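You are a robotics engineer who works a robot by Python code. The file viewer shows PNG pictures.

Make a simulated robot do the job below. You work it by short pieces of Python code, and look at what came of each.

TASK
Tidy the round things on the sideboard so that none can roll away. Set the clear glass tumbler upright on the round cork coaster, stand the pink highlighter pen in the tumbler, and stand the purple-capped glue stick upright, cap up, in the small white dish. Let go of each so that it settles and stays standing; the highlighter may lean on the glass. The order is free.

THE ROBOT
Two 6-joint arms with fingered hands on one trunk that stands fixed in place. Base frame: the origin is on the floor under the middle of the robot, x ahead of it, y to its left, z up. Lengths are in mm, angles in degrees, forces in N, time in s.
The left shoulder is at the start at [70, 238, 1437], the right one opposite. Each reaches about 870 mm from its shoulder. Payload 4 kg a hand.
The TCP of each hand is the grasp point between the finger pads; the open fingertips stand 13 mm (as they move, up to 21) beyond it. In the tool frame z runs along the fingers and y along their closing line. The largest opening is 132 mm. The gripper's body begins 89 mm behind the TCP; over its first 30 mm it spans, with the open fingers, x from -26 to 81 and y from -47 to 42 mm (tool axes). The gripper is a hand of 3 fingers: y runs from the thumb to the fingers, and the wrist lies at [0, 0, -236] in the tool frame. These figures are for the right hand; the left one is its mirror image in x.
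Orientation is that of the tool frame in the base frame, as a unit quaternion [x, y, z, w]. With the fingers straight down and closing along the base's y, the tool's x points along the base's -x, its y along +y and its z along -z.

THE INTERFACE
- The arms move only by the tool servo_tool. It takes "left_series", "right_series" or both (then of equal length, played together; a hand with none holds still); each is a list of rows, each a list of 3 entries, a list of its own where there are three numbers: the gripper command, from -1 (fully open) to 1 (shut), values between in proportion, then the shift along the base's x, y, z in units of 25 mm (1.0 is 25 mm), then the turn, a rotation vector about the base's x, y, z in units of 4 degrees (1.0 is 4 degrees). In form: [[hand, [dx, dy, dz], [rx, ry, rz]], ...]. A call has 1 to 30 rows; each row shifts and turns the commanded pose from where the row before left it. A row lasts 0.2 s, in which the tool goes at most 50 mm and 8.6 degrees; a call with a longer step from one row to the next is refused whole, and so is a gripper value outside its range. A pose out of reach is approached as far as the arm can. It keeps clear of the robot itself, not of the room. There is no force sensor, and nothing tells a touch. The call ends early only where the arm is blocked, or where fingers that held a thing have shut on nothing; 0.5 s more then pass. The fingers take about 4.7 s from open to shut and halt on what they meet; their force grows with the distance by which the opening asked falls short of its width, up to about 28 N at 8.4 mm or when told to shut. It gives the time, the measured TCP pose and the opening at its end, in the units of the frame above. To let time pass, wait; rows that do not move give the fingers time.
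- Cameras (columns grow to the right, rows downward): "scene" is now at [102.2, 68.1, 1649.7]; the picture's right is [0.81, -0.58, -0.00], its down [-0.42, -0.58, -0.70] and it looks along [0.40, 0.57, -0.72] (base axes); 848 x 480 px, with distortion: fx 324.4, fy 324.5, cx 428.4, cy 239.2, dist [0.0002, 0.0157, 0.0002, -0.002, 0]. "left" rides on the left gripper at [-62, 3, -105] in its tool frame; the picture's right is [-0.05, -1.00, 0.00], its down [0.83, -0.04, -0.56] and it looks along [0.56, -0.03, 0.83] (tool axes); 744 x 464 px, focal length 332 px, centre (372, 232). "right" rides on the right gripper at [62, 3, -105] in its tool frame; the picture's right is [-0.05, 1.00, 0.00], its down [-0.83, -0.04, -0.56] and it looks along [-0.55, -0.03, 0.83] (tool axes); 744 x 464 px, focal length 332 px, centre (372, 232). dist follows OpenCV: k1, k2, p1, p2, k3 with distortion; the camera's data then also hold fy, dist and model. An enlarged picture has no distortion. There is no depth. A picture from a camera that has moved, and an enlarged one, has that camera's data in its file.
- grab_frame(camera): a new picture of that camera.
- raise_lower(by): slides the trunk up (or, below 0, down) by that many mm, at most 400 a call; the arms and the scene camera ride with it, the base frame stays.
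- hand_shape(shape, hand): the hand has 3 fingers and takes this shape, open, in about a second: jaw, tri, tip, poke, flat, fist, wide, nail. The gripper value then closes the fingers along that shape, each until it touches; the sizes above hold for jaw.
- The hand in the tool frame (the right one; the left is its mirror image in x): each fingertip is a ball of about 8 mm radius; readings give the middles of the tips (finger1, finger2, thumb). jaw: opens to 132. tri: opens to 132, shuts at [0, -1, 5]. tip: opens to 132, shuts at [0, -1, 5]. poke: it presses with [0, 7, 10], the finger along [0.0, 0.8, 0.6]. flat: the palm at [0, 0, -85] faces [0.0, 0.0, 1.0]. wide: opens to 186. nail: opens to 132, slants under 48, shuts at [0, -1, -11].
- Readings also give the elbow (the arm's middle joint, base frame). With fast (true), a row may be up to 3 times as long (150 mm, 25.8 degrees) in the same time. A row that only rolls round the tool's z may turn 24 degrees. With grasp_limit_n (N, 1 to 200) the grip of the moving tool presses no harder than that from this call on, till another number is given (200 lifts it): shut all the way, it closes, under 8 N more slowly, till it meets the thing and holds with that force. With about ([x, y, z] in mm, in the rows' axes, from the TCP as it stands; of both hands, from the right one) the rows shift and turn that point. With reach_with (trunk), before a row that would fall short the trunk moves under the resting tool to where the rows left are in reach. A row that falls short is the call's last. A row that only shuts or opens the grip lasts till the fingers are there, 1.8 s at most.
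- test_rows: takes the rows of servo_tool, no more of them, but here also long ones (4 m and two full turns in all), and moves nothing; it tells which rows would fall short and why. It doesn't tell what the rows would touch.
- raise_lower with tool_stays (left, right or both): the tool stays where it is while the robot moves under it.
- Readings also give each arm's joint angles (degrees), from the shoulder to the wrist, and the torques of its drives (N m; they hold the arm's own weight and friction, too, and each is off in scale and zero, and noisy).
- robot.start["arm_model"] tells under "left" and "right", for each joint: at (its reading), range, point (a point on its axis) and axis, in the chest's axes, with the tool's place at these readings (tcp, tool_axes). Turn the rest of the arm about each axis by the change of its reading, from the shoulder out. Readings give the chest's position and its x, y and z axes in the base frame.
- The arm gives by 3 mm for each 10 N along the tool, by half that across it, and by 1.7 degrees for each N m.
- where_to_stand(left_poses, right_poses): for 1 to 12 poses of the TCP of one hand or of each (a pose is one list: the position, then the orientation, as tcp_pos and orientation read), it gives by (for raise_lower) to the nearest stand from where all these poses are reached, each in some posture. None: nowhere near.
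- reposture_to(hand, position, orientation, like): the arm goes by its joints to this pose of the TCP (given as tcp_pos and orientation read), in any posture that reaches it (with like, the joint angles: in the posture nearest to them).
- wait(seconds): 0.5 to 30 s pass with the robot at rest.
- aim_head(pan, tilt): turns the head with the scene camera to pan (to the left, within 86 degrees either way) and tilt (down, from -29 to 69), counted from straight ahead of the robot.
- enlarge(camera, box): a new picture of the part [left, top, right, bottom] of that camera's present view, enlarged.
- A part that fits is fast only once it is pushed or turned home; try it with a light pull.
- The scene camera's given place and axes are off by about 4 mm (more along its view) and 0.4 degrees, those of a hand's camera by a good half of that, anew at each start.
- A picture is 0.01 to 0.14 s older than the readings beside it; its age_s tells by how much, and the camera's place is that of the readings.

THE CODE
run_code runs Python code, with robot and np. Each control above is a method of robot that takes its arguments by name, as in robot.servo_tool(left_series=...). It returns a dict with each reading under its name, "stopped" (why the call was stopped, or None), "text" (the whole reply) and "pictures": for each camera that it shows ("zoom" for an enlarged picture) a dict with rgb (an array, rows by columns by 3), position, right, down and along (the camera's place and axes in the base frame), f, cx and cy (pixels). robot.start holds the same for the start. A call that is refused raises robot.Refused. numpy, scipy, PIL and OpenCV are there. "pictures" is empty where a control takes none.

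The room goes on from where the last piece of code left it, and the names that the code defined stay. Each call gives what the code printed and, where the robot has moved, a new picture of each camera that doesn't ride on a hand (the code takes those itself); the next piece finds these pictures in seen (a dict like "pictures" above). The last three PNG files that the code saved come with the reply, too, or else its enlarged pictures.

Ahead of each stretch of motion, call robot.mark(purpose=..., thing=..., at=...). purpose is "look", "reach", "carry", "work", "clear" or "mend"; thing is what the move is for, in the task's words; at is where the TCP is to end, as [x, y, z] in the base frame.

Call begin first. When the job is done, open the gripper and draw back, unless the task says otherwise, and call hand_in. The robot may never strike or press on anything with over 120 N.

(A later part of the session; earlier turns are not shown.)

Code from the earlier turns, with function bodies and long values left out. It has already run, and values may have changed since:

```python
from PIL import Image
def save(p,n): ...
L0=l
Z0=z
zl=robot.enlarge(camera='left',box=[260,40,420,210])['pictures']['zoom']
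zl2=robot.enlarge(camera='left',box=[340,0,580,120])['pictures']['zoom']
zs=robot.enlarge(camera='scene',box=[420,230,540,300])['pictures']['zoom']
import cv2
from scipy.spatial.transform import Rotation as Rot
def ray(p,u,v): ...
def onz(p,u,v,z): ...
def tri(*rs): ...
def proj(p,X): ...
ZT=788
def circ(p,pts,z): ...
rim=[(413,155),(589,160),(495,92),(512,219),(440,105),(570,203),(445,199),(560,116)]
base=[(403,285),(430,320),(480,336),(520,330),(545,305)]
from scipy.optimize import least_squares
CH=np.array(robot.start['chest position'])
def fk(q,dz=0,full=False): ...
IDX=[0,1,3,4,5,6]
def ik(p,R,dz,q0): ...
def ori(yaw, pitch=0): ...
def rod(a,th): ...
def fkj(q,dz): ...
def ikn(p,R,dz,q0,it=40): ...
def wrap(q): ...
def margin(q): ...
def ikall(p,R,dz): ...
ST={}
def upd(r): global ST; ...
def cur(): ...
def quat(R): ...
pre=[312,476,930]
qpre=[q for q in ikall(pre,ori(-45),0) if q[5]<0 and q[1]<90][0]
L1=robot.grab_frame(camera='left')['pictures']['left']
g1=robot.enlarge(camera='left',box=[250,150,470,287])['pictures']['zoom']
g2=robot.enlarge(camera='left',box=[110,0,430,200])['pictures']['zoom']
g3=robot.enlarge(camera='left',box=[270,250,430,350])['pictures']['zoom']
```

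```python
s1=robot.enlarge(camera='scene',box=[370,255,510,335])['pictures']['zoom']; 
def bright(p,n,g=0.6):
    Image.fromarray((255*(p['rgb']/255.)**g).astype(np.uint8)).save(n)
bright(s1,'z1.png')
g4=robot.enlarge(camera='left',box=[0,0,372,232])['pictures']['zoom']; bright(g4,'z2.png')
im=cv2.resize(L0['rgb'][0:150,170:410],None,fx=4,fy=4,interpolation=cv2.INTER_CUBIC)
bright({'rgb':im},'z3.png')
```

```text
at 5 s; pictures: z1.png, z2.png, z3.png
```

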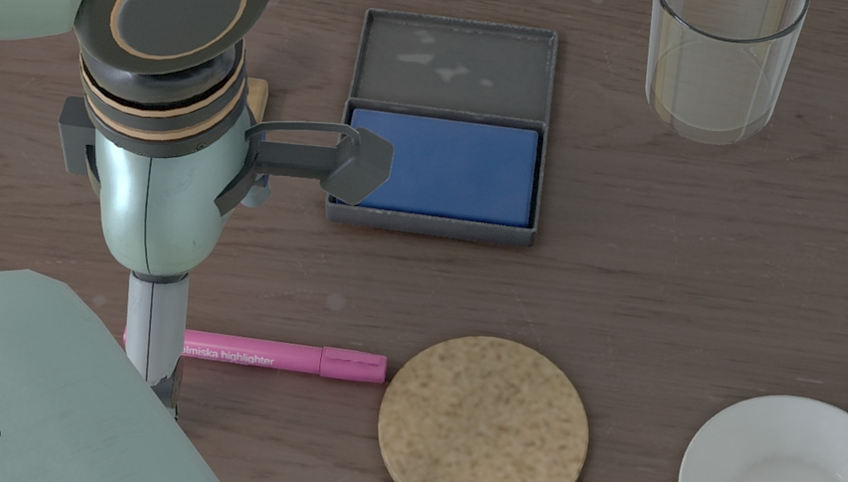

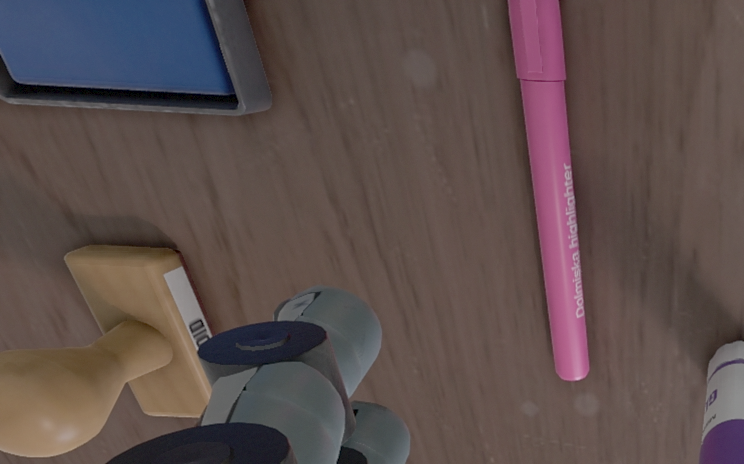

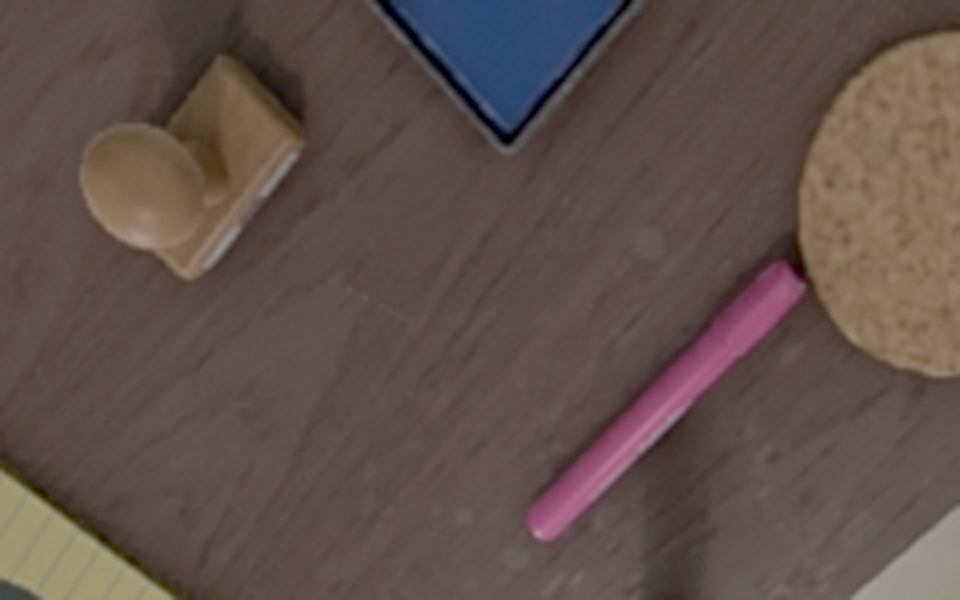

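```python
OBS=[]  # (name, picture, cam, view, u, v, sigma px)
def ob(n,p,cam,view,u,v,s=1.5): OBS.append((n,p,cam,view,u,v,s))
def L0px(u,v): return 170+(u+.5)/4-.5,(v+.5)/4-.5
ob('T_A',g1,'l',1,147,177,2);ob('T_A',zl,'l',0,262,272,2)
ob('T_B',g1,'l',1,50,184,2);ob('T_B',zl,'l',0,226,243,2);ob('T_B',s1,'s',1,100,301,2)
ob('T_C',g2,'l',1,233,80);ob('T_C',zl,'l',0,351,56);ob('T_C',s1,'s',1,335,302);ob('T_C',Z0,'s',0,410,270)
ob('padc',g3,'l',1,387,228);ob('padc',zl,'l',0,214,439)
ob('gtop',g1,'l',1,403.5,372,2);ob('gtop',zl,'l',0,344.5,399)
ob('blue',g4,'l',1,234,95);ob('blue',L0,'l',0,*L0px(508,135),0.7)
ob('blue2',s1,'s',1,355,110);ob('blue2',g4,'l',1,15,82)
ob('knob',Z0,'s',0,347,145);ob('knob',L0,'l',0,*L0px(143,186),0.7);ob('knob',g4,'l',1,40,403,4)
ob('clip',g2,'l',1,367,84,2);ob('clip',s1,'s',1,327,354,2);ob('clip',zl,'l',0,409,119,2)
ob('padc2',Z0,'s',0,251,103);ob('padc2',L0,'l',0,101,66,1)
ob('coast',Z0,'s',0,479.5,331);ob('coast',zl2,'l',0,210,163,3)
def corr(p,m):
    B=np.array([p['right'],p['down'],p['along']]).T
    B2=B@Rot.from_rotvec(np.radians(m[3:])).as_matrix()
    q=dict(p);q['position']=p['position']+B@m[:3];q['right'],q['down'],q['along']=B2.T
    return q
def BA():
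    global MNT,VW,PTS,ZT
    names=sorted({o[0] for o in OBS});views=sorted({(o[2],o[3]) for o in OBS})
    X0=np.array([tri(*[ray(o[1],o[4],o[5]) for o in OBS if o[0]==n])[0] for n in names])
    x0=np.r_[np.zeros(12+6*len(views)),792,X0.ravel()]
    nv=6*len(views)
    def un(x): return {'l':x[:6],'s':x[6:12]},dict(zip(views,x[12:12+nv].reshape(-1,6))),x[12+nv],dict(zip(names,x[13+nv:].reshape(-1,3)))
    def f(x):
        m,vw,zt,P=un(x)
        r=[m['l']/[1.5,1.5,2,.17,.17,.17],m['s']/[2.7,2.7,4,.28,.28,.28]]
        r+=[v/[.5,.5,.5,.1,.1,.1] for v in vw.values()]
        for n,p,c,w,u,v,s in OBS:
            r.append((proj(corr(p,m[c]+vw[(c,w)]),P[n])[0]-[u,v])/s)
        r+=[[(P[n][2]-zt)/.2] for n in names if n.startswith('T_')]
        return np.concatenate(r)
    s=least_squares(f,x0,loss='soft_l1',f_scale=2)
    MNT,VW,ZT,PTS=un(s.x)
    C=np.linalg.inv(s.jac.T@s.jac)
    print('cost',round(s.cost,1),'ZT',round(ZT,1),'+-',round(np.sqrt(C[12+nv,12+nv]),1))
    with np.printoptions(precision=2): print(MNT)
    print(PTS)
def cc(p,c,w=None): return corr(p,MNT[c]+VW.get((c,w),0))
BA()
print(circ(cc(g1,'l',1),[(355,103),(368,84),(385,74),(406,70),(430,75),(446,86),(458,103)],ZT))
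```

```text
cost 4.3 ZT 798.8 +- 2.8
{'l': array([ 0.23,  0.52,  0.18, -0.06,  0.01, -0.04]), 's': array([ 0.81, -0.32,  2.81,  0.06,  0.25, -0.01])}
{'T_A': array([306.5, 568. , 798.8]), 'T_B': array([320.9, 586.7, 798.8]), 'T_C': array([417. , 516.6, 798.8]), 'blue': array([447.2, 559.1, 811.6]), 'blue2': array([488.1, 598.5, 818. ]), 'clip': array([391.1, 487.8, 812.1]), 'coast': array([431.6, 416. , 797.9]), 'gtop': array([275. , 513. , 890.5]), 'knob': array([431.2, 658. , 857.7]), 'padc': array([199.7, 603.9, 803.5]), 'padc2': array([394.3, 827.9, 802.3])}
(array([276. , 512.3]), np.float64(12.6), array([-0. ,  0. , -0. ,  0. ,  0. , -0.1,  0. ]))
at 5 s; pictures: none, as the robot has not moved
```

```python
from scipy.interpolate import CubicSpline, PchipInterpolator
from scipy.spatial.transform import Slerp
def gv(w): return float(np.clip(1-w/66.,-1,1))
def dzc(): return ST['chest position'][2]-CH[2]
def ease(n):
    t=np.arange(1,n+1)/n; return t*t*(3-2*t)
def bez(P,s):
    P=[np.array(p,float) for p in P]
    while len(P)>1: P=[a+(b-a)*s for a,b in zip(P,P[1:])]
    return P[0]
def sl(R0,R1,s): return Rot.from_rotvec(Rot.from_matrix(R1@R0.T).as_rotvec()*float(np.clip(s,0,1))).as_matrix()@R0
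def rows_of(poses):
    p,R=cur();rows=[]
    for pp,RR,g in poses:
        rows.append([float(g),((np.array(pp)-p)/25).tolist(),(np.degrees(Rot.from_matrix(RR@R.T).as_rotvec())/4).tolist()])
        p,R=np.array(pp,float),RR
    return rows
def check(poses,dz=None,q=None,every=1):
    q=np.array(ST['left_joint angles'],float) if q is None else q; dz=dzc() if dz is None else dz
    for i,(p,R,g) in enumerate(poses):
        q2,e=ikn(np.array(p,float),R,dz,q)
        if i%every==0 or i==len(poses)-1 or e>1 or margin(q2)<5: print(i,np.array(p),q2[IDX].round(),'e',round(e,1),'m',round(margin(q2)),'dq',round(np.abs(q2-q).max(),1))
        q=q2
    return q
def go(poses,**k):
    return upd(robot.servo_tool(left_series=rows_of(poses),**k))
def pic(n='l.png'):
    p=robot.grab_frame(camera='left')['pictures']['left']; bright(p,n,.75); return p
def zoom(cam,box,n,g=.7):
    p=robot.enlarge(camera=cam,box=box)['pictures']['zoom']; bright(p,n,g); return p
GL=np.array([275.7,512.6]);Rg=ori(-45)
pg=np.r_[GL,852]-1.4*Rg[:,1]
p0,R0_=cur()
poses=[(bez([p0,pg+[8,-8,45],pg],s),sl(R0_,Rg,s),gv(54)) for s in ease(11)]
check(poses,every=3); print(robot.test_rows(left_series=rows_of(poses))['text'])
robot.mark(purpose='reach',thing='purple-capped glue stick',at=pg.tolist())
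go(poses)
L2=pic()
```

```text
0 [311.  477.3 928.3] [-29.  63. 105.  57. -68.  59.] e 0.0 m 37 dq 1.4
3 [296.5 490.8 909. ] [-31.  63. 102.  57. -64.  57.] e 0.0 m 35 dq 1.4
6 [281.5 505.  877.9] [-31.  58.  96.  55. -63.  51.] e 0.0 m 35 dq 2.0
9 [275.1 511.2 854.1] [-29.  53.  92.  52. -62.  47.] e 0.0 m 37 dq 1.1
10 [274.7 511.6 852. ] [-28.  53.  91.  52. -62.  46.] e 0.0 m 38 dq 0.4
every row is in reach
left fingertips at the last pose, as now bent (base frame): [[335.0, 556.0, 847.0], [318.0, 573.0, 847.0], [222.0, 458.0, 848.0]]
t 7.9 stopped None pos [275.4, 512.5, 851.6] ori [0.381, 0.924, -0.001, -0.001] w 54.0 q [-29.1, 53.3, 0.0, 91.5, 52.6, -61.8, 46.5] chest [3.3, 1.4, 1435.5] tips [[-11.7, 34.8, 5.3], [11.3, 35.0, 5.1], [-0.6, -36.6, 4.2]]
at 8 s; pictures: scene, l.png
```

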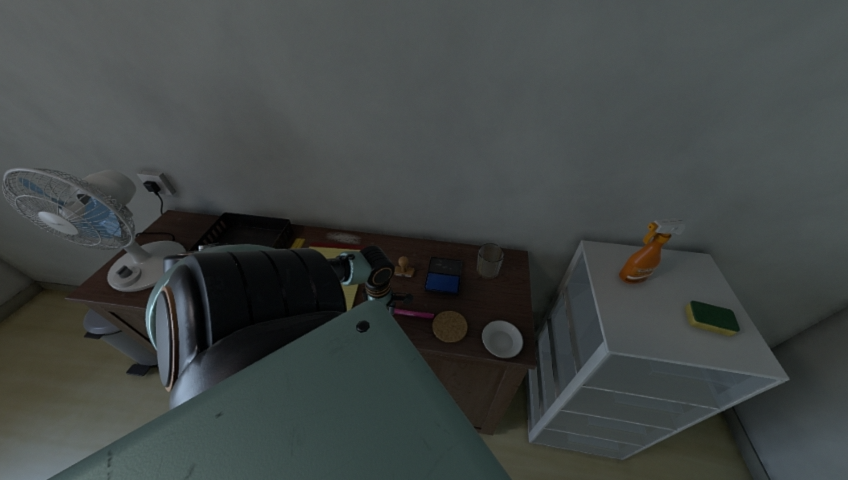

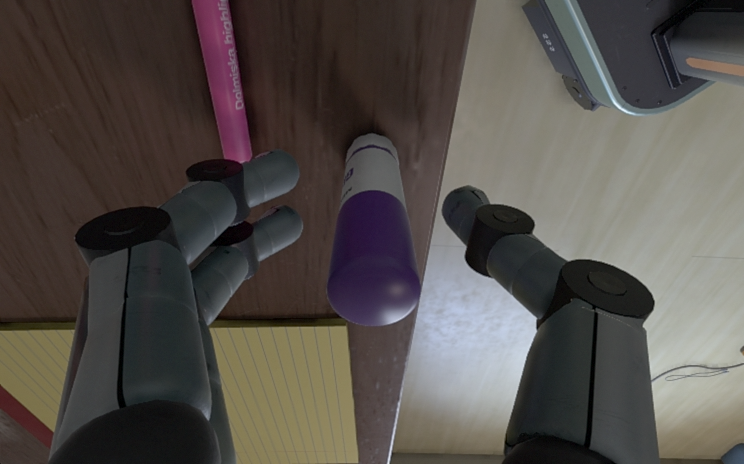

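```python
h1=zoom('left',[210,120,550,332],'z1.png')
def overlay(p,sets,n,g=.7):
    im=np.ascontiguousarray((255*(p['rgb']/255.)**g).astype(np.uint8))
    for X,c in sets:
        for u,v in proj(p,X): cv2.circle(im,(int(round(u)),int(round(v))),1,c,-1)
    Image.fromarray(im).save(n)
def ring(c,r,z,n=40):
    a=np.linspace(0,2*np.pi,n,endpoint=False); return np.c_[c[0]+r*np.cos(a),c[1]+r*np.sin(a),np.full(n,z)]
def tips():
    p,R=cur(); return p+np.array(ST['left_fingertips'])@R.T
def ball(p,c,r):
    d=c-p['position'];d/=np.linalg.norm(d);a=np.cross(d,p['right']);a/=np.linalg.norm(a);b=np.cross(d,a)
    t=np.linspace(0,2*np.pi,24,endpoint=False);return c+r*(np.outer(np.cos(t),a)+np.outer(np.sin(t),b))
hc=cc(h1,'l')
overlay(hc,[(ring(GL,12.5,ZT),(0,255,0)),(ring(GL,12.5,891),(0,255,0)),(ring(GL,12.5,847),(255,255,0))]+[(ball(hc,t,8),(255,0,0)) for t in tips()],'z1.png')
p,R=cur();print(R.T@(np.r_[GL,847]-p))
```

```text
[-0.1  0.3  4.6]
at 8 s; pictures: z1.png
```

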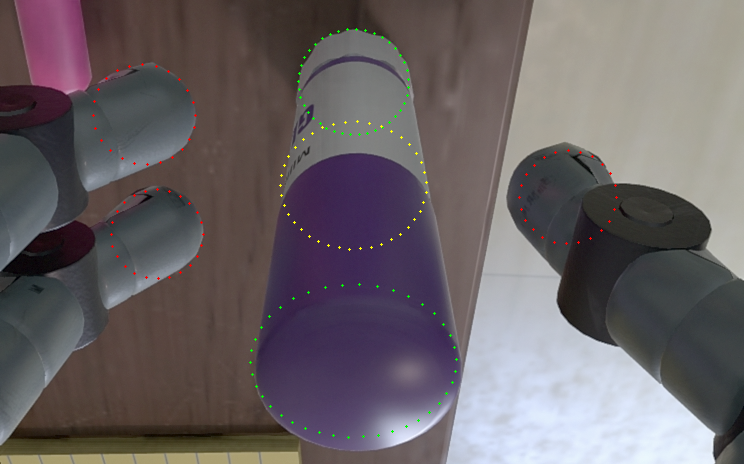

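```python
upd(robot.servo_tool(left_series=[[1,[0,0,0],[0,0,0]]],grasp_limit_n=9))
h2=zoom('left',[210,120,550,332],'z1.png')
for z in (815,820,825):
    print('dish',z,circ(cc(Z0,'s',0),[(571,358),(686,372),(622,314),(636,419),(590,325),(668,408)],z), circ(cc(zl2,'l',0),[(421,0),(460,72),(530,102),(610,77),(685,2)],z))
sd=zoom('scene',[440,300,580,380],'z2.png')
```

```text
t 10.2 stopped None pos [275.3, 512.5, 851.8] ori [0.381, 0.925, -0.002, -0.002] w 16.4 q [-29.1, 53.3, 0.0, 91.6, 52.6, -61.8, 46.6] chest [3.2, 1.4, 1435.5] tips [[-11.9, 18.4, 5.4], [11.4, 17.0, 5.9], [0.6, -15.8, 3.6]]
dish 815 (array([520.8, 295.9]), np.float64(54.5), array([ 0.9,  0.7,  0.5,  0.3, -1.4, -1. ])) (array([517.1, 293.3]), np.float64(55.6), array([ 0. , -0.2,  0.3, -0.3,  0.1]))
dish 820 (array([518.3, 294.6]), np.float64(54.2), array([ 0.9,  0.7,  0.5,  0.3, -1.4, -1. ])) (array([516.7, 295.1]), np.float64(55.1), array([ 0. , -0.2,  0.3, -0.2,  0.1]))
dish 825 (array([515.8, 293.2]), np.float64(53.8), array([ 0.9,  0.7,  0.5,  0.2, -1.4, -1. ])) (array([516.3, 296.9]), np.float64(54.5), array([ 0. , -0.2,  0.3, -0.2,  0.1]))
at 10 s; pictures: scene, z1.png, z2.png
```

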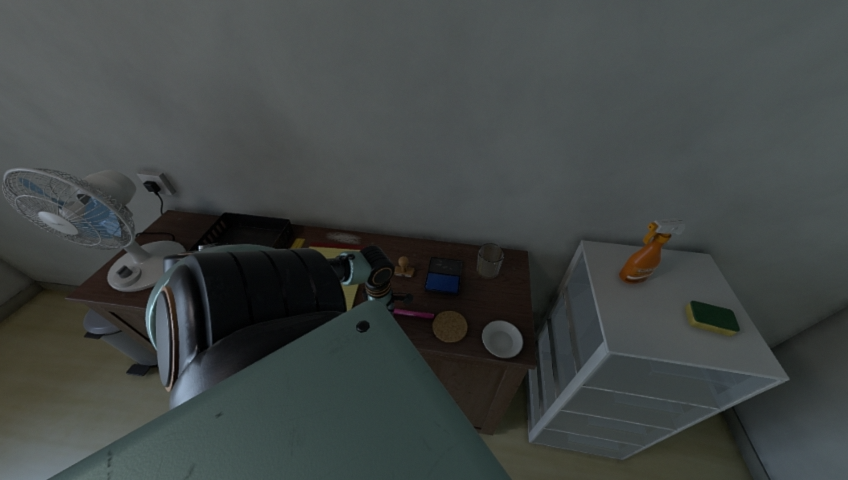

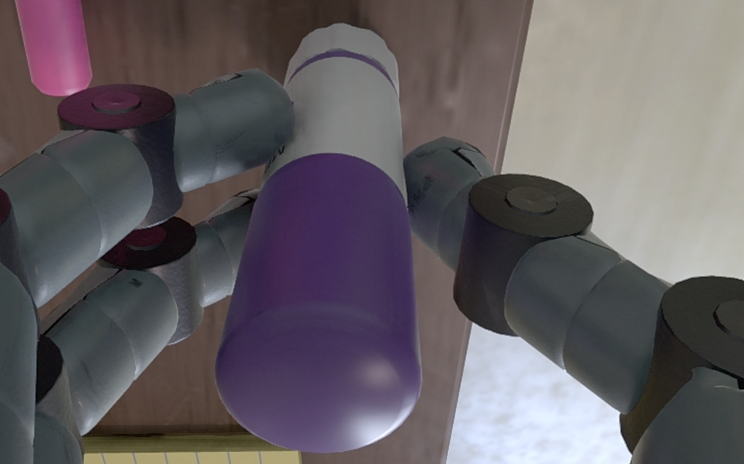

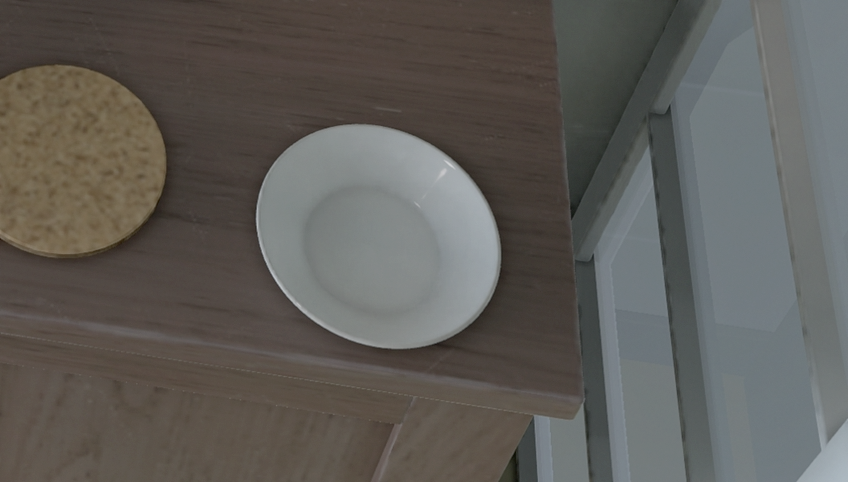

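```python
sdc=cc(sd,'s')
print(circ(sdc,[(256,215),(501,255),(358,124),(395,349),(290,150),(465,328),(465,172),(295,305)],821))
for z in (800,803,806): print(z,circ(sdc,[(304,240),(440,258),(365,186),(380,311)],z))
DISH=np.array([517.,295.]);Rd=ori(10)
p0,R0_=cur();PG=p0.copy();RG=R0_.copy()
pd=np.r_[DISH,876]-2*Rd[:,1]
poses=[(bez([p0,p0+[0,0,60],p0+[40,-40,65],pd+[-40,40,50],pd+[0,0,50],pd],s),sl(R0_,Rd,(s-.08)/.85),1) for s in ease(20)]
check(poses,every=2); print(robot.test_rows(left_series=rows_of(poses))['text'])
robot.mark(purpose='carry',thing='purple-capped glue stick',at=[517,293,856])
go(poses)
L3=pic()
h3=zoom('left',[170,40,590,340],'z1.png')
sd2=zoom('scene',[440,280,580,380],'z2.png')
```

```text
(array([517.8, 294.2]), np.float64(54.7), array([ 0.4,  0.1,  0.5, -0.1, -0.7,  0. , -0.2, -0.1]))
800 (array([520.8, 296.3]), np.float64(31.1), array([ 0.1,  0.1, -0.1, -0.1]))
803 (array([519.3, 295.5]), np.float64(31.0), array([ 0.1,  0.1, -0.1, -0.1]))
806 (array([517.8, 294.7]), np.float64(30.9), array([ 0.1,  0.1, -0.1, -0.1]))
0 [275.3 512.5 853.9] [-28.  53.  91.  53. -63.  46.] e 0.0 m 38 dq 1.0
2 [276.9 510.9 868.1] [-30.  56.  94.  55. -63.  49.] e 0.0 m 36 dq 1.9
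4 [287.3 501.2 887.3] [-30.  59.  98.  56. -64.  57.] e 0.0 m 36 dq 5.1
6 [316.3 474.7 903.7] [-24.  54. 100.  51. -73.  67.] e 0.0 m 42 dq 5.5
8 [366.5 429.5 914.2] [-11.  40. 100.  40. -87.  74.] e 0.0 m 28 dq 7.5
10 [426.2 376.  918.2] [  2.  25.  95.  25. -96.  79.] e 0.0 m 19 dq 7.3
12 [476.4 330.9 914.9] [ 11.  14.  86.  14. -98.  85.] e 0.0 m 17 dq 4.8
14 [505.4 304.3 904.3] [ 17.   9.  78.   9. -95.  93.] e 0.0 m 20 dq 3.6
16 [515.7 294.6 889.4] [ 19.   7.  73.   7. -92.  98.] e 0.0 m 23 dq 2.3
18 [517.3 293.1 877.8] [ 19.   7.  70.   7. -90.  98.] e 0.0 m 25 dq 1.1
19 [517.3 293.  876. ] [ 19.   7.  70.   6. -89.  98.] e 0.0 m 26 dq 0.4
every row is in reach
left fingertips at the last pose, as now bent (base frame): [[525.0, 312.0, 871.0], [501.0, 307.0, 870.0], [519.0, 277.0, 872.0]]
t 14.5 stopped None pos [515.9, 290.7, 876.5] ori [-0.086, 0.996, 0.001, 0.0] w 16.7 q [18.1, 6.9, 0.0, 72.0, 6.4, -90.0, 97.7] chest [4.1, -0.2, 1437.1] tips [[-11.9, 18.4, 5.4], [11.4, 17.0, 5.9], [0.6, -15.8, 3.6]]
at 15 s; pictures: scene, l.png, z1.png, z2.png
```

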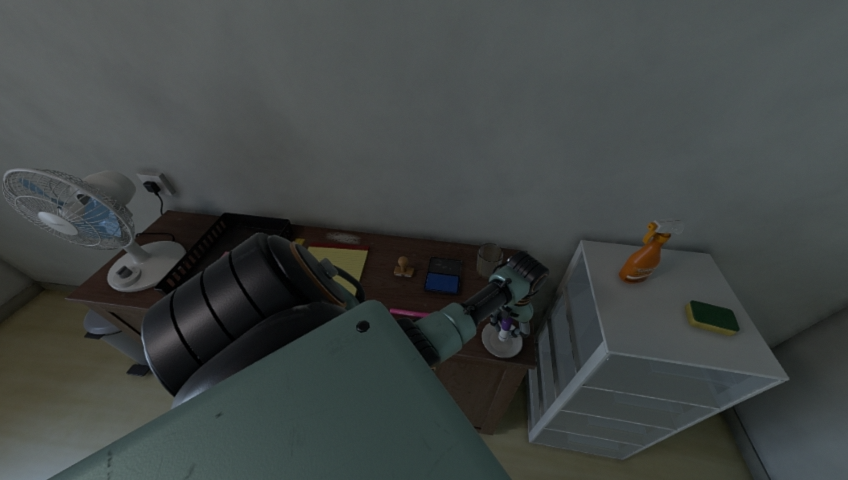

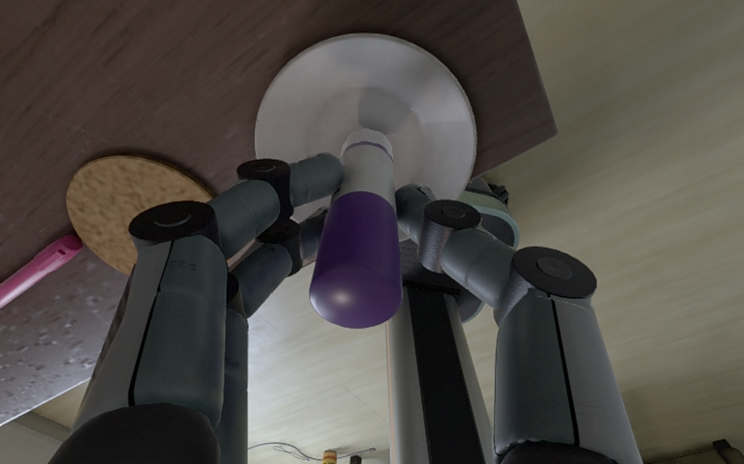

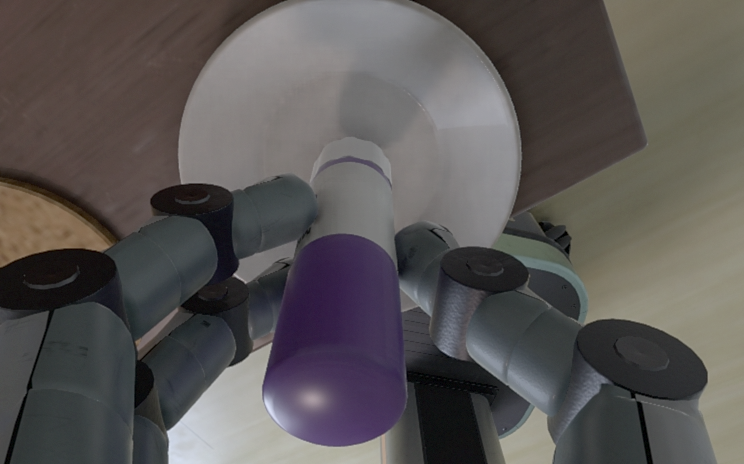

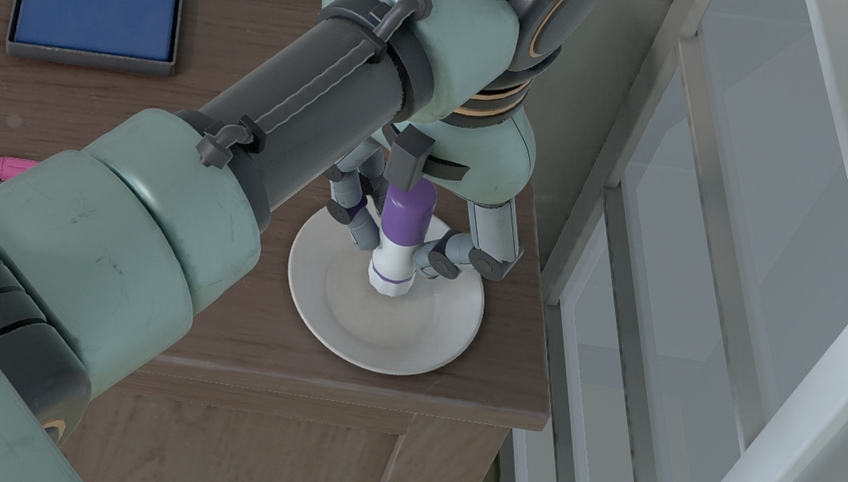

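```python
h4=zoom('left',[300,60,460,160],'z1.png',1.0)
h5=zoom('left',[210,120,550,332],'z2.png')
h3c=cc(h3,'l')
L3c=cc(L3,'l')
for z in (818,821,824): print(z,circ(L3c,[(255,135),(477,140),(366,33),(290,60),(443,62),(465,190)],z))
for z in (800,803,806): print(z,circ(h3c,[(345,71),(400,86),(425,108),(437,130),(440,165),(265,130)],z))
```

```text
818 (array([512.8, 293.9]), np.float64(56.2), array([-0. , -0.1, -0.3,  0.2,  0.3,  0. ]))
821 (array([514. , 294.2]), np.float64(55.2), array([-0. , -0.1, -0.3,  0.2,  0.2,  0. ]))
824 (array([515.1, 294.4]), np.float64(54.2), array([-0. , -0.1, -0.3,  0.2,  0.2,  0. ]))
800 (array([512.5, 294.1]), np.float64(32.5), array([-0.1, -0.2,  0.2,  0.4, -0.3,  0.1]))
803 (array([513.6, 294.2]), np.float64(32.0), array([-0.1, -0.2,  0.2,  0.3, -0.3,  0.1]))
806 (array([514.6, 294.4]), np.float64(31.4), array([-0.1, -0.2,  0.2,  0.3, -0.3,  0.1]))
at 15 s; pictures: z1.png, z2.png
```

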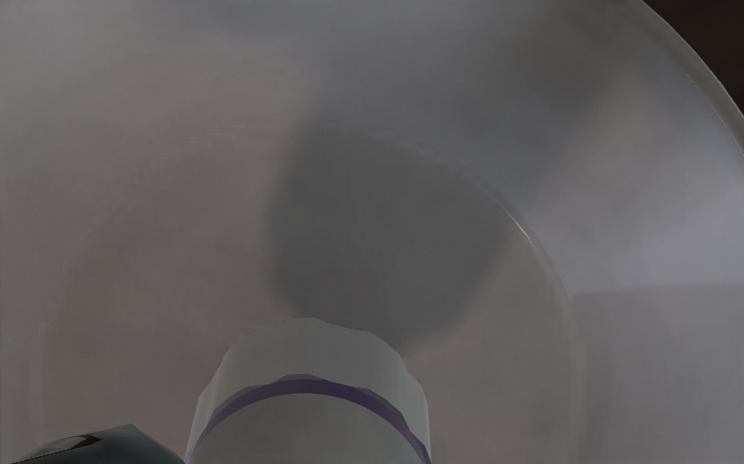

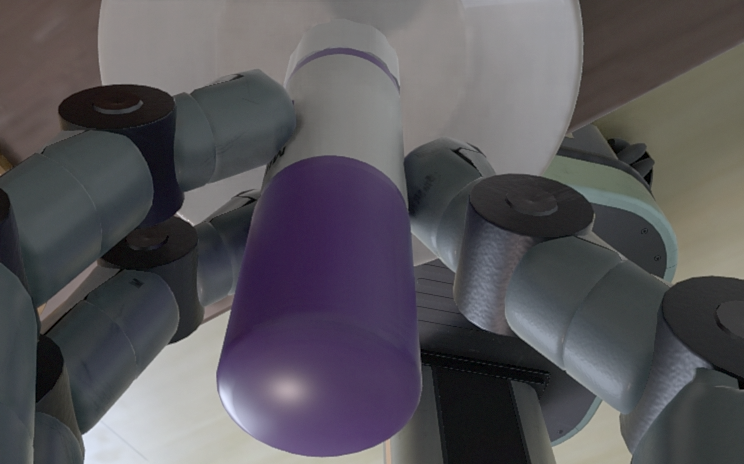

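```python
p0,R0_=cur()
up=R0_@np.array([.037,.02,-1]);up/=np.linalg.norm(up)
Rc=Rot.from_rotvec(np.cross(up,[0,0,1])).as_matrix()@R0_
pd=np.array([515.5,291.2,856.3])
poses=[(bez([p0,pd],s),sl(R0_,Rc,s*1.3),1) for s in ease(6)]
go(poses)
h6=zoom('left',[210,120,550,332],'z1.png')
sd3=zoom('scene',[465,305,545,365],'z2.png')
```

```text
t 16.2 stopped None pos [516.6, 291.8, 857.3] ori [-0.086, 0.996, 0.009, -0.017] w 16.8 q [20.5, 6.1, 0.0, 65.3, 4.8, -87.6, 97.3] chest [4.1, 0.7, 1436.5] tips [[-12.0, 17.0, 5.2], [11.4, 16.2, 5.2], [0.6, -15.8, 3.6]]
at 16 s; pictures: scene, z1.png, z2.png
```

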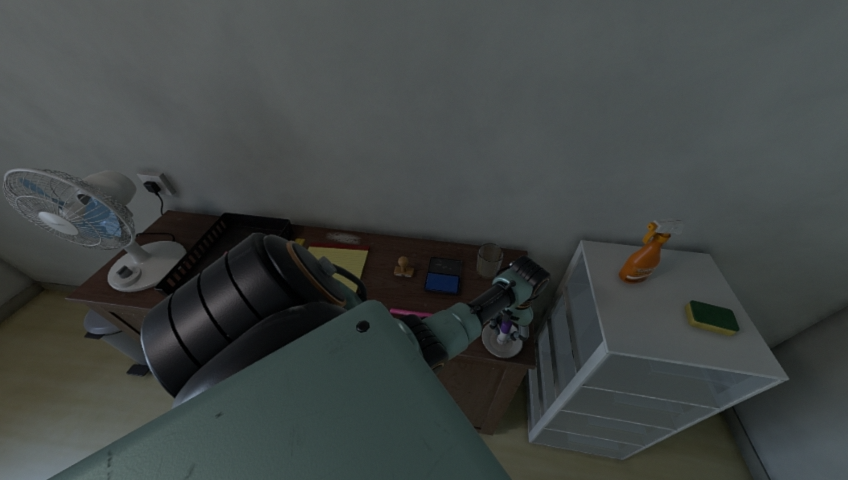

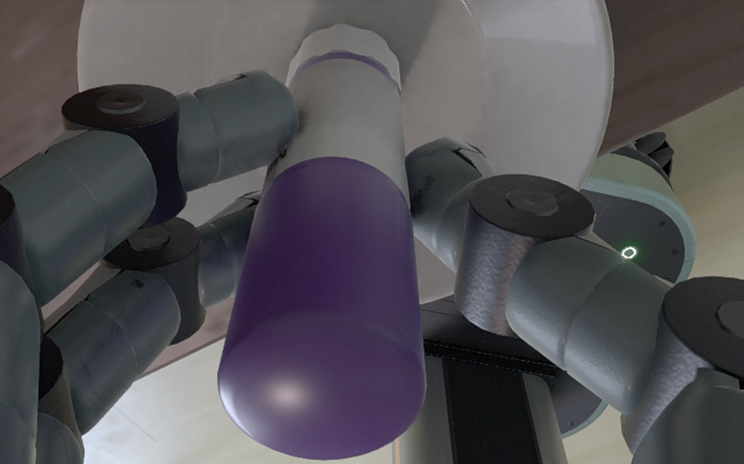

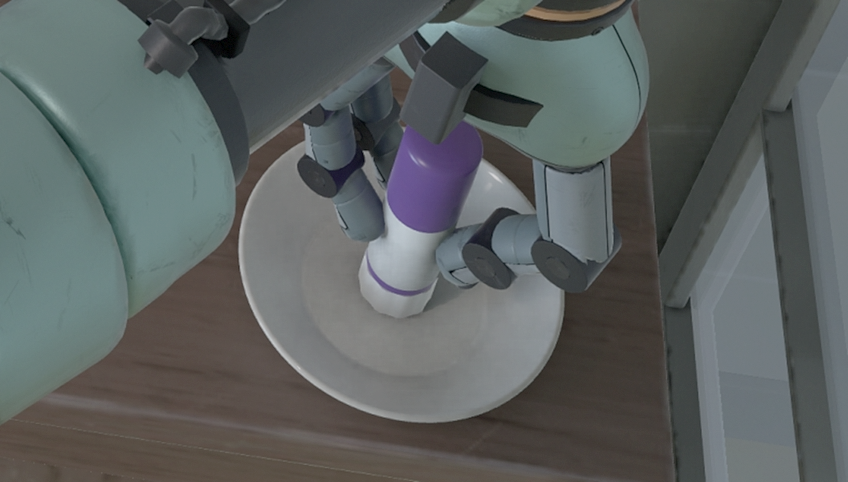

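```python
zsc=cc(zs,'s',0)
for z in (885,890,895): print(z,circ(zsc,rim,z))
print('base',circ(zsc,base,ZT))
for z in (801,804,807): print('coaster',z,circ(cc(zl2,'l',0),[(94,160),(327,150),(218,25),(203,290),(130,65),(292,240)],z)[:2],circ(cc(Z0,'s',0),[(430,330),(529,333),(479,286),(480,376)],z)[:2],circ(L3c,[(66,200),(80,168),(120,157),(170,170),(210,197),(85,245),(125,273)],z))
TU=np.array([661.,505.])
for dz in (-60,-80):
  for o in [(25,30),(25,35),(30,35),(25,40)]:
    print(dz,o,[[q[IDX].round().astype(int).tolist() for q in ikall(p,ori(*o),dz) if q[5]<0 and q[1]<90] for p in ([*TU,860],[431,416,866],[431,416,910])])
p0,R0_=cur()
pt=np.array([615,484,1000.]);Rt=ori(25,35)
poses=[(bez([p0,p0+[0,0,90],p0+[0,10,150],pt+[-30,-60,0],pt],s),sl(R0_,Rt,(s-.25)/.75),-1) for s in ease(18)]
check(poses,every=2)
```

```text
885 (array([665.5, 507.1]), np.float64(39.6), array([ 0.7,  0.5, -0.1, -0.8, -0.2,  0.4, -0.1, -0.4]))
890 (array([661.8, 504.3]), np.float64(39.3), array([ 0.7,  0.5, -0.1, -0.8, -0.2,  0.4, -0.1, -0.4]))
895 (array([658.1, 501.4]), np.float64(39.0), array([ 0.7,  0.5, -0.1, -0.8, -0.2,  0.4, -0.1, -0.4]))
base (array([663.1, 505.1]), np.float64(35.8), array([ 0. ,  0.1, -0.4,  0.4, -0.2]))
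coaster 801 (array([430.9, 417. ]), np.float64(49.6)) (array([432. , 415.9]), np.float64(50.5)) (array([428.5, 418.3]), np.float64(49.7), array([-0.2,  0.2, -0.2, -0.7,  0.8,  0.9, -0.8]))
coaster 804 (array([431.2, 417.3]), np.float64(49.3)) (array([430.9, 414.7]), np.float64(50.3)) (array([431. , 416.4]), np.float64(48.8), array([-0.2,  0.2, -0.2, -0.7,  0.7,  0.8, -0.7]))
coaster 807 (array([431.5, 417.6]), np.float64(49.0)) (array([429.7, 413.5]), np.float64(50.2)) (array([433.4, 414.5]), np.float64(48.0), array([-0.2,  0.2, -0.2, -0.7,  0.7,  0.8, -0.7]))
-60 (25, 30) [[[35, 22, 41, 13, -49, 101]], [[-18, 31, 109, 11, -64, 129]], [[-19, 38, 116, 15, -70, 134]]]
-60 (25, 35) [[[30, 22, 47, 11, -46, 104]], [[-21, 30, 110, 5, -58, 132]], [[-22, 36, 117, 9, -64, 136]]]
-60 (30, 35) [[[31, 21, 46, 6, -47, 111]], [[-20, 27, 109, 1, -61, 135]], [[-20, 33, 117, 5, -68, 139]]]
-60 (25, 40) [[[27, 22, 51, 9, -41, 107]], [[-23, 28, 110, -1, -53, 135]], [[-25, 34, 117, 2, -59, 138]]]
-80 (25, 30) [[[34, 23, 47, 13, -54, 102]], [[-19, 34, 112, 13, -67, 131]], [[-19, 41, 119, 17, -72, 136]]]
-80 (25, 35) [[[29, 23, 53, 12, -50, 105]], [[-22, 32, 113, 7, -61, 134]], [[-22, 40, 120, 11, -67, 139]]]
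-80 (30, 35) [[[30, 22, 52, 7, -51, 112]], [[-20, 29, 113, 3, -65, 137]], [[-20, 36, 120, 7, -71, 141]]]
-80 (25, 40) [[[25, 23, 56, 9, -45, 108]], [[-24, 31, 113, 0, -56, 136]], [[-25, 38, 121, 4, -62, 141]]]
0 [516.6 291.8 860.5] [ 21.   6.  64.   5. -88.  97.] e 0.0 m 27 dq 1.2
2 [516.7 292.3 882.9] [ 21.   6.  69.   5. -92.  98.] e 0.0 m 23 dq 2.9
4 [518.2 296.3 917.9] [ 21.   7.  75.   6. -98.  98.] e 0.0 m 17 dq 3.2
6 [524.8 310.6 953.7] [  19.   10.   83.    7. -101.  100.] e 0.0 m 14 dq 5.3
8 [539.9 340.6 980.6] [ 17.  14.  90.   9. -97. 104.] e 0.0 m 18 dq 2.4
10 [562.6 384.1 995. ] [ 16.  19.  90.  12. -90. 107.] e 0.0 m 25 dq 4.3
12 [586.8 429.8 999.7] [ 16.  24.  87.  14. -80. 110.] e 0.0 m 35 dq 5.0
14 [ 605.   464.4 1000.1] [ 16.  27.  83.  15. -71. 111.] e 0.0 m 44 dq 3.9
16 [ 613.9  481.8 1000. ] [ 16.  28.  81.  14. -66. 112.] e 0.0 m 49 dq 1.9
17 [ 615.  484. 1000.] [ 16.  28.  81.  14. -66. 113.] e 0.0 m 49 dq 0.6
at 16 s; pictures: none, as the robot has not moved
```

```python
robot.mark(purpose='clear',thing='purple-capped glue stick',at=[520,300,940])
upd(robot.servo_tool(left_series=[[gv(55),[0,0,0],[0,0,0]]]))
h7=zoom('left',[210,120,550,332],'z1.png')
```

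```text
t 17.5 stopped None pos [516.0, 290.6, 856.1] ori [-0.086, 0.996, 0.008, -0.018] w 55.0 q [20.3, 6.0, 0.0, 65.0, 4.8, -87.4, 97.3] chest [4.5, 0.5, 1436.4] tips [[-12.3, 34.8, 5.5], [12.1, 35.2, 4.7], [0.2, -37.3, 4.1]]
at 18 s; pictures: scene, z1.png
```

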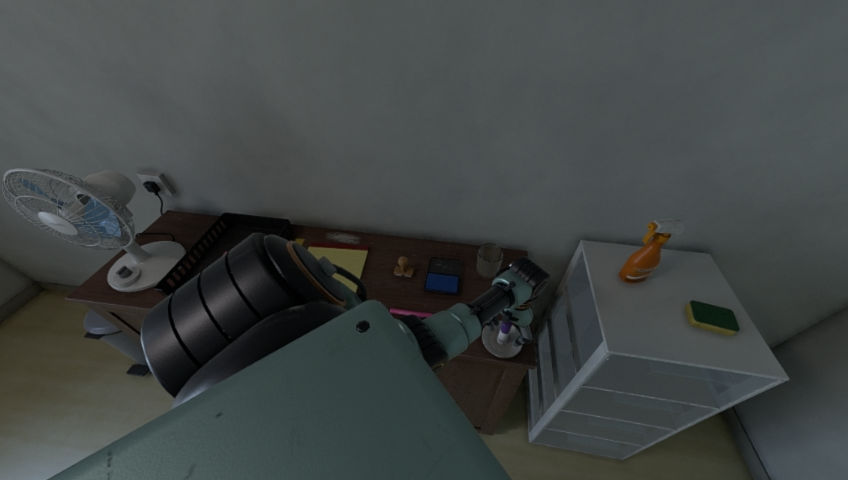

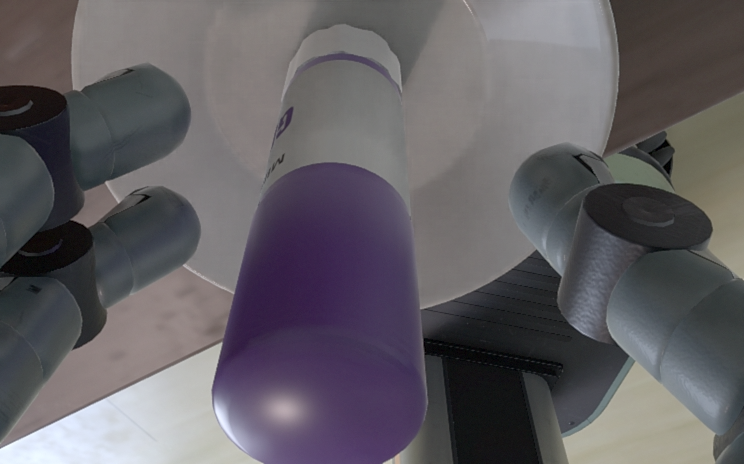

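```python
p0,R0_=cur()
pt=np.array([625,488,985.]);Rt=ori(25,32)
poses=[(bez([p0,p0+[0,0,90],p0+[0,10,135],pt+[-30,-60,0],pt],s),sl(R0_,Rt,(s-.25)/.75),gv(112)) for s in ease(17)]
print(robot.test_rows(left_series=rows_of(poses))['text'])
robot.mark(purpose='reach',thing='clear glass tumbler',at=[662,505,862])
go(poses)
if not ST['stopped']: upd(robot.raise_lower(by=-60))
L4=pic()
s4=zoom('scene',[430,215,590,370],'z2.png')
```

```text
every row is in reach
left fingertips at the last pose, as now bent (base frame): [[621.0, 527.0, 987.0], [603.0, 518.0, 974.0], [642.0, 457.0, 981.0]]
t 21.4 stopped None pos [624.1, 490.2, 983.7] ori [-0.212, 0.938, 0.061, 0.266] w 110.9 q [20.1, 27.4, 0.0, 74.8, 15.2, -66.2, 110.1] chest [4.4, 0.4, 1436.8] tips [[-12.1, 63.4, 4.4], [11.8, 64.7, 5.0], [0.2, -64.8, 4.4]]
t 22.7 stopped None pos [624.9, 490.2, 926.2] ori [-0.211, 0.938, 0.061, 0.267] w 110.9 q [20.1, 27.3, 0.0, 74.6, 15.1, -66.1, 110.0] chest [5.2, 0.6, 1376.6] tips [[-12.1, 63.4, 4.4], [11.8, 64.7, 5.0], [0.2, -64.8, 4.4]]
at 23 s; pictures: scene, l.png, z2.png
```

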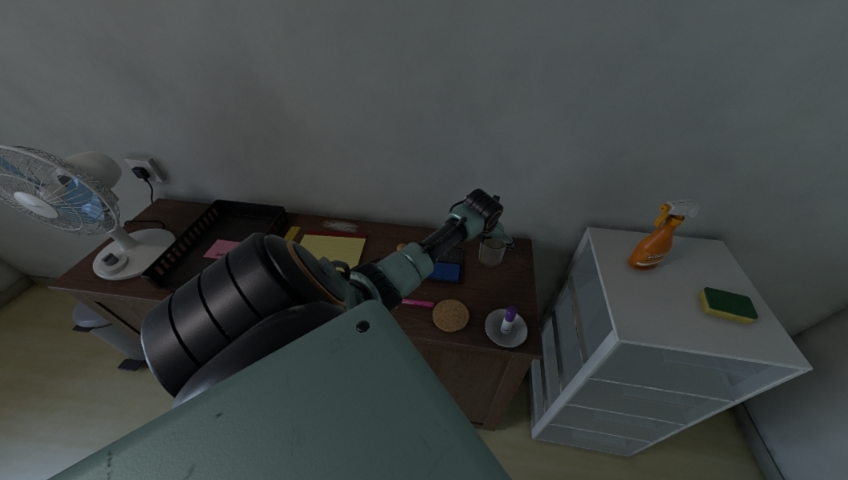

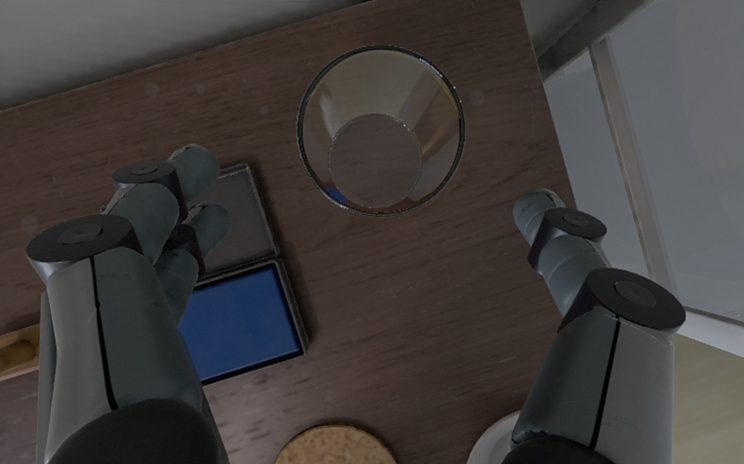

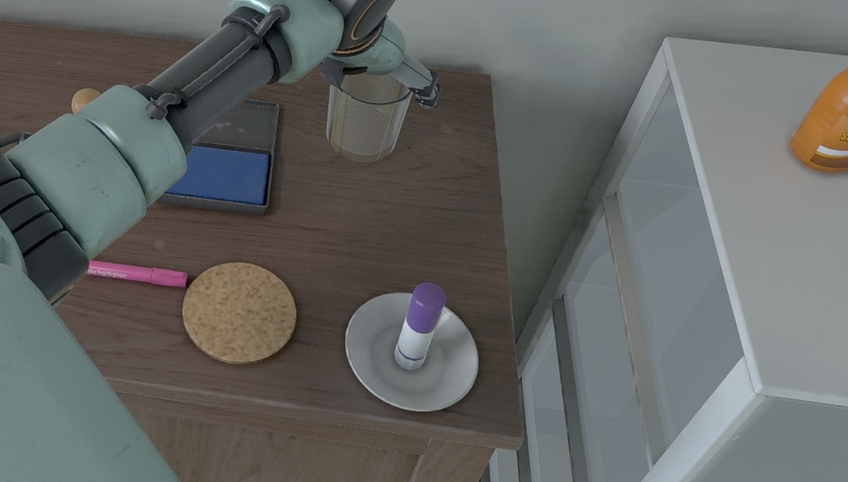

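```python
t1=zoom('left',[230,35,530,222],'z1.png')
L4c=cc(L4,'l')
for z in (885,890,895): print(z,circ(L4c,[(296,130),(466,128),(381,44),(380,216),(321,69),(441,68),(441,190),(319,190)],z))
for z in (800,805,810,815): print(z,circ(L4c,[(328,160),(422,160),(375,113),(375,208)],z))
```

```text
885 (array([661.8, 505. ]), np.float64(40.9), array([-0.1,  0. , -0.1,  0. , -0.2,  0.4, -0.4,  0.4]))
890 (array([660.5, 504.6]), np.float64(39.6), array([-0.1,  0. , -0.1,  0. , -0.2,  0.4, -0.4,  0.4]))
895 (array([659.2, 504.2]), np.float64(38.4), array([-0.1,  0. , -0.1,  0. , -0.2,  0.4, -0.4,  0.4]))
800 (array([662.5, 505.4]), np.float64(34.6), array([-0.1, -0.1,  0.1,  0.1]))
805 (array([661.6, 505.1]), np.float64(33.9), array([-0.1, -0.1,  0.1,  0.1]))
810 (array([660.7, 504.8]), np.float64(33.2), array([-0.1, -0. ,  0.1,  0. ]))
815 (array([659.9, 504.6]), np.float64(32.5), array([-0., -0.,  0.,  0.]))
at 23 s; pictures: z1.png
```

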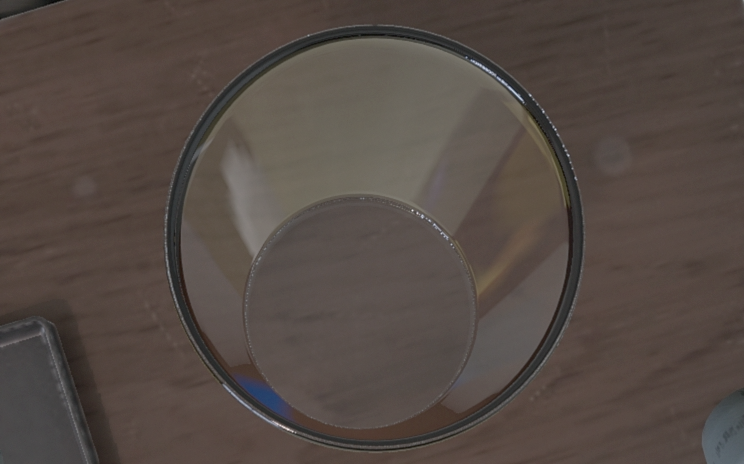

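```python
TU=np.array([660.4,504.6])
p0,R0_=cur()
pg=np.r_[TU,860]-4.7*Rt[:,2]
poses=[(bez([p0,pg],s),sl(R0_,Rt,s),gv(104)) for s in ease(8)]
check(poses,every=4)
go(poses)
p,R=cur();err=R.T@(pg-p);print('err',err)
L5=pic()
if not ST['stopped'] and np.abs(err).max()<2.5:
    upd(robot.servo_tool(left_series=[[1,[0,0,0],[0,0,0]]],grasp_limit_n=18))
    L6=pic('l2.png')
```

```text
0 [626.3 490.8 923.5] [ 21.  27.  72.  15. -65. 109.] e 0.0 m 50 dq 2.2
4 [647.6 499.3 883.7] [ 27.  24.  57.  13. -56. 105.] e 0.0 m 47 dq 4.9
7 [658.1 503.5 864. ] [ 32.  22.  47.  12. -50. 103.] e 0.0 m 45 dq 1.5
t 24.5 stopped None pos [657.2, 503.8, 861.6] ori [-0.207, 0.939, 0.056, 0.269] w 103.4 q [30.4, 22.9, 0.0, 49.0, 13.5, -50.5, 102.7] chest [5.4, 1.0, 1377.9] tips [[-11.6, 60.1, 4.8], [12.0, 59.5, 5.3], [0.0, -60.6, 4.1]]
err [-1.9 -0.6 -1.6]
t 26.6 stopped None pos [658.7, 503.7, 862.0] ori [-0.207, 0.939, 0.056, 0.269] w 68.1 q [30.4, 22.9, 0.0, 49.1, 13.4, -50.5, 102.7] chest [5.2, 1.4, 1377.9] tips [[-12.1, 39.4, 4.4], [11.8, 39.4, 4.6], [-0.3, -44.9, 3.4]]
at 27 s; pictures: scene, l.png, l2.png
```

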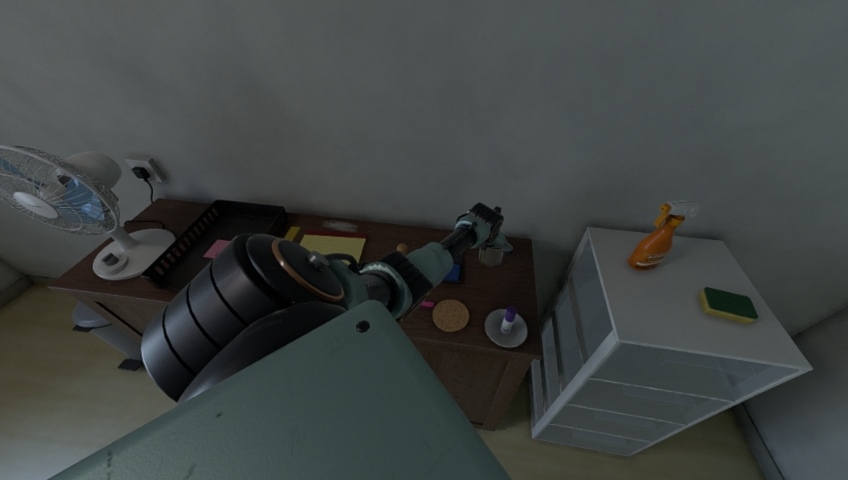

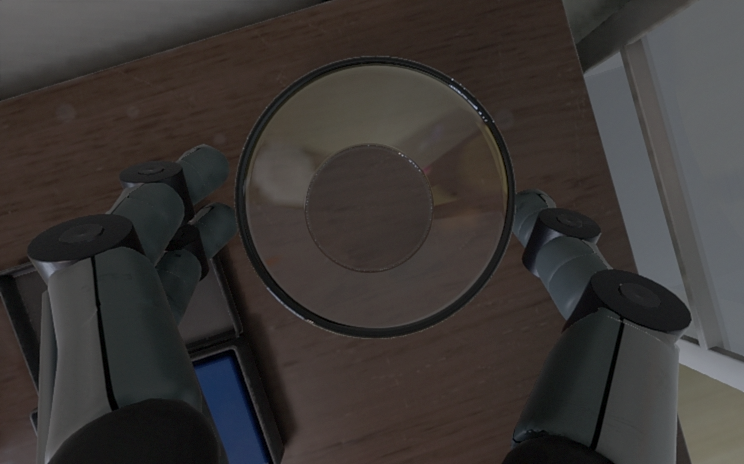

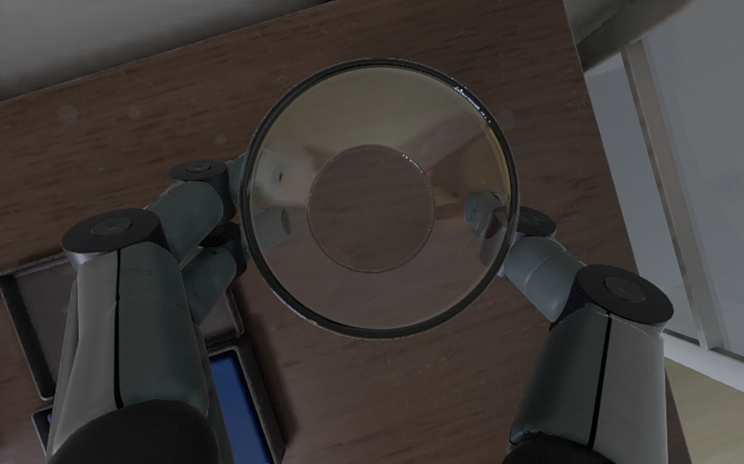

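```python
L6c=cc(L6,'l')
c_rim=circ(L6c,[(239,198),(521,198),(380,58),(380,339)],891);c_fl=circ(L6c,[(307,208),(435,208),(371,145),(371,272)],811);print(c_rim,c_fl)
p0,R0_=cur();PT_=p0.copy();RT_=R0_.copy()
CO=np.array([431.,416.4])
off=p0[:2]-c_fl[0]
pd=np.r_[CO+off,p0[2]+5+17]
poses=[(bez([p0,p0+[0,0,55],p0+[-40,-15,60],pd+[40,15,35],pd+[0,0,30],pd],s),R0_,1) for s in ease(19)]
check(poses,every=2); print(robot.test_rows(left_series=rows_of(poses))['text'])
robot.mark(purpose='carry',thing='clear glass tumbler',at=[*(CO+off).tolist(),867])
go(poses)
L7=pic()
s7=zoom('scene',[390,255,550,355],'z2.png')
```

```text
(array([660.6, 503. ]), np.float64(39.3), array([ 0.2,  0.2, -0.2, -0.2])) (array([660.8, 503.4]), np.float64(33.1), array([ 0.2,  0.2, -0.2, -0.2]))
0 [658.7 503.7 864.2] [ 32.  22.  46.  13. -49. 102.] e 0.0 m 44 dq 2.9
2 [656.7 503.  878.3] [ 30.  23.  51.  13. -53. 103.] e 0.0 m 46 dq 3.0
4 [644.6 498.4 896.4] [ 26.  25.  61.  14. -58. 105.] e 0.0 m 48 dq 5.3
6 [612.  486.1 909.9] [ 18.  27.  75.  16. -64. 110.] e 0.0 m 50 dq 7.4
8 [558.8 465.9 915.7] [  6.  30.  90.  17. -67. 117.] e 0.0 m 48 dq 7.9
10 [500.3 443.7 914.5] [ -6.  34. 104.  17. -68. 125.] e 0.0 m 40 dq 6.1
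12 [456.3 427.  908.1] [-15.  36. 111.  15. -67. 131.] e 0.0 m 33 dq 4.0
14 [434.9 419.  898.2] [-20.  36. 114.  13. -65. 133.] e 0.0 m 30 dq 1.6
16 [429.3 416.8 888.4] [-21.  35. 113.  11. -64. 133.] e 0.0 m 31 dq 0.6
18 [428.9 416.7 884. ] [-20.  34. 112.  11. -63. 132.] e 0.0 m 32 dq 0.2
every row is in reach
left fingertips at the last pose, as now bent (base frame): [[423.0, 459.0, 887.0], [404.0, 450.0, 874.0], [449.0, 377.0, 881.0]]
t 30.6 stopped None pos [427.6, 416.8, 886.8] ori [-0.208, 0.939, 0.057, 0.268] w 68.0 q [-21.5, 35.0, 0.0, 113.6, 11.1, -63.5, 133.6] chest [3.4, 1.0, 1376.6] tips [[-12.1, 39.4, 4.4], [11.8, 39.4, 4.6], [-0.3, -44.9, 3.4]]
at 31 s; pictures: scene, l.png, z2.png
```

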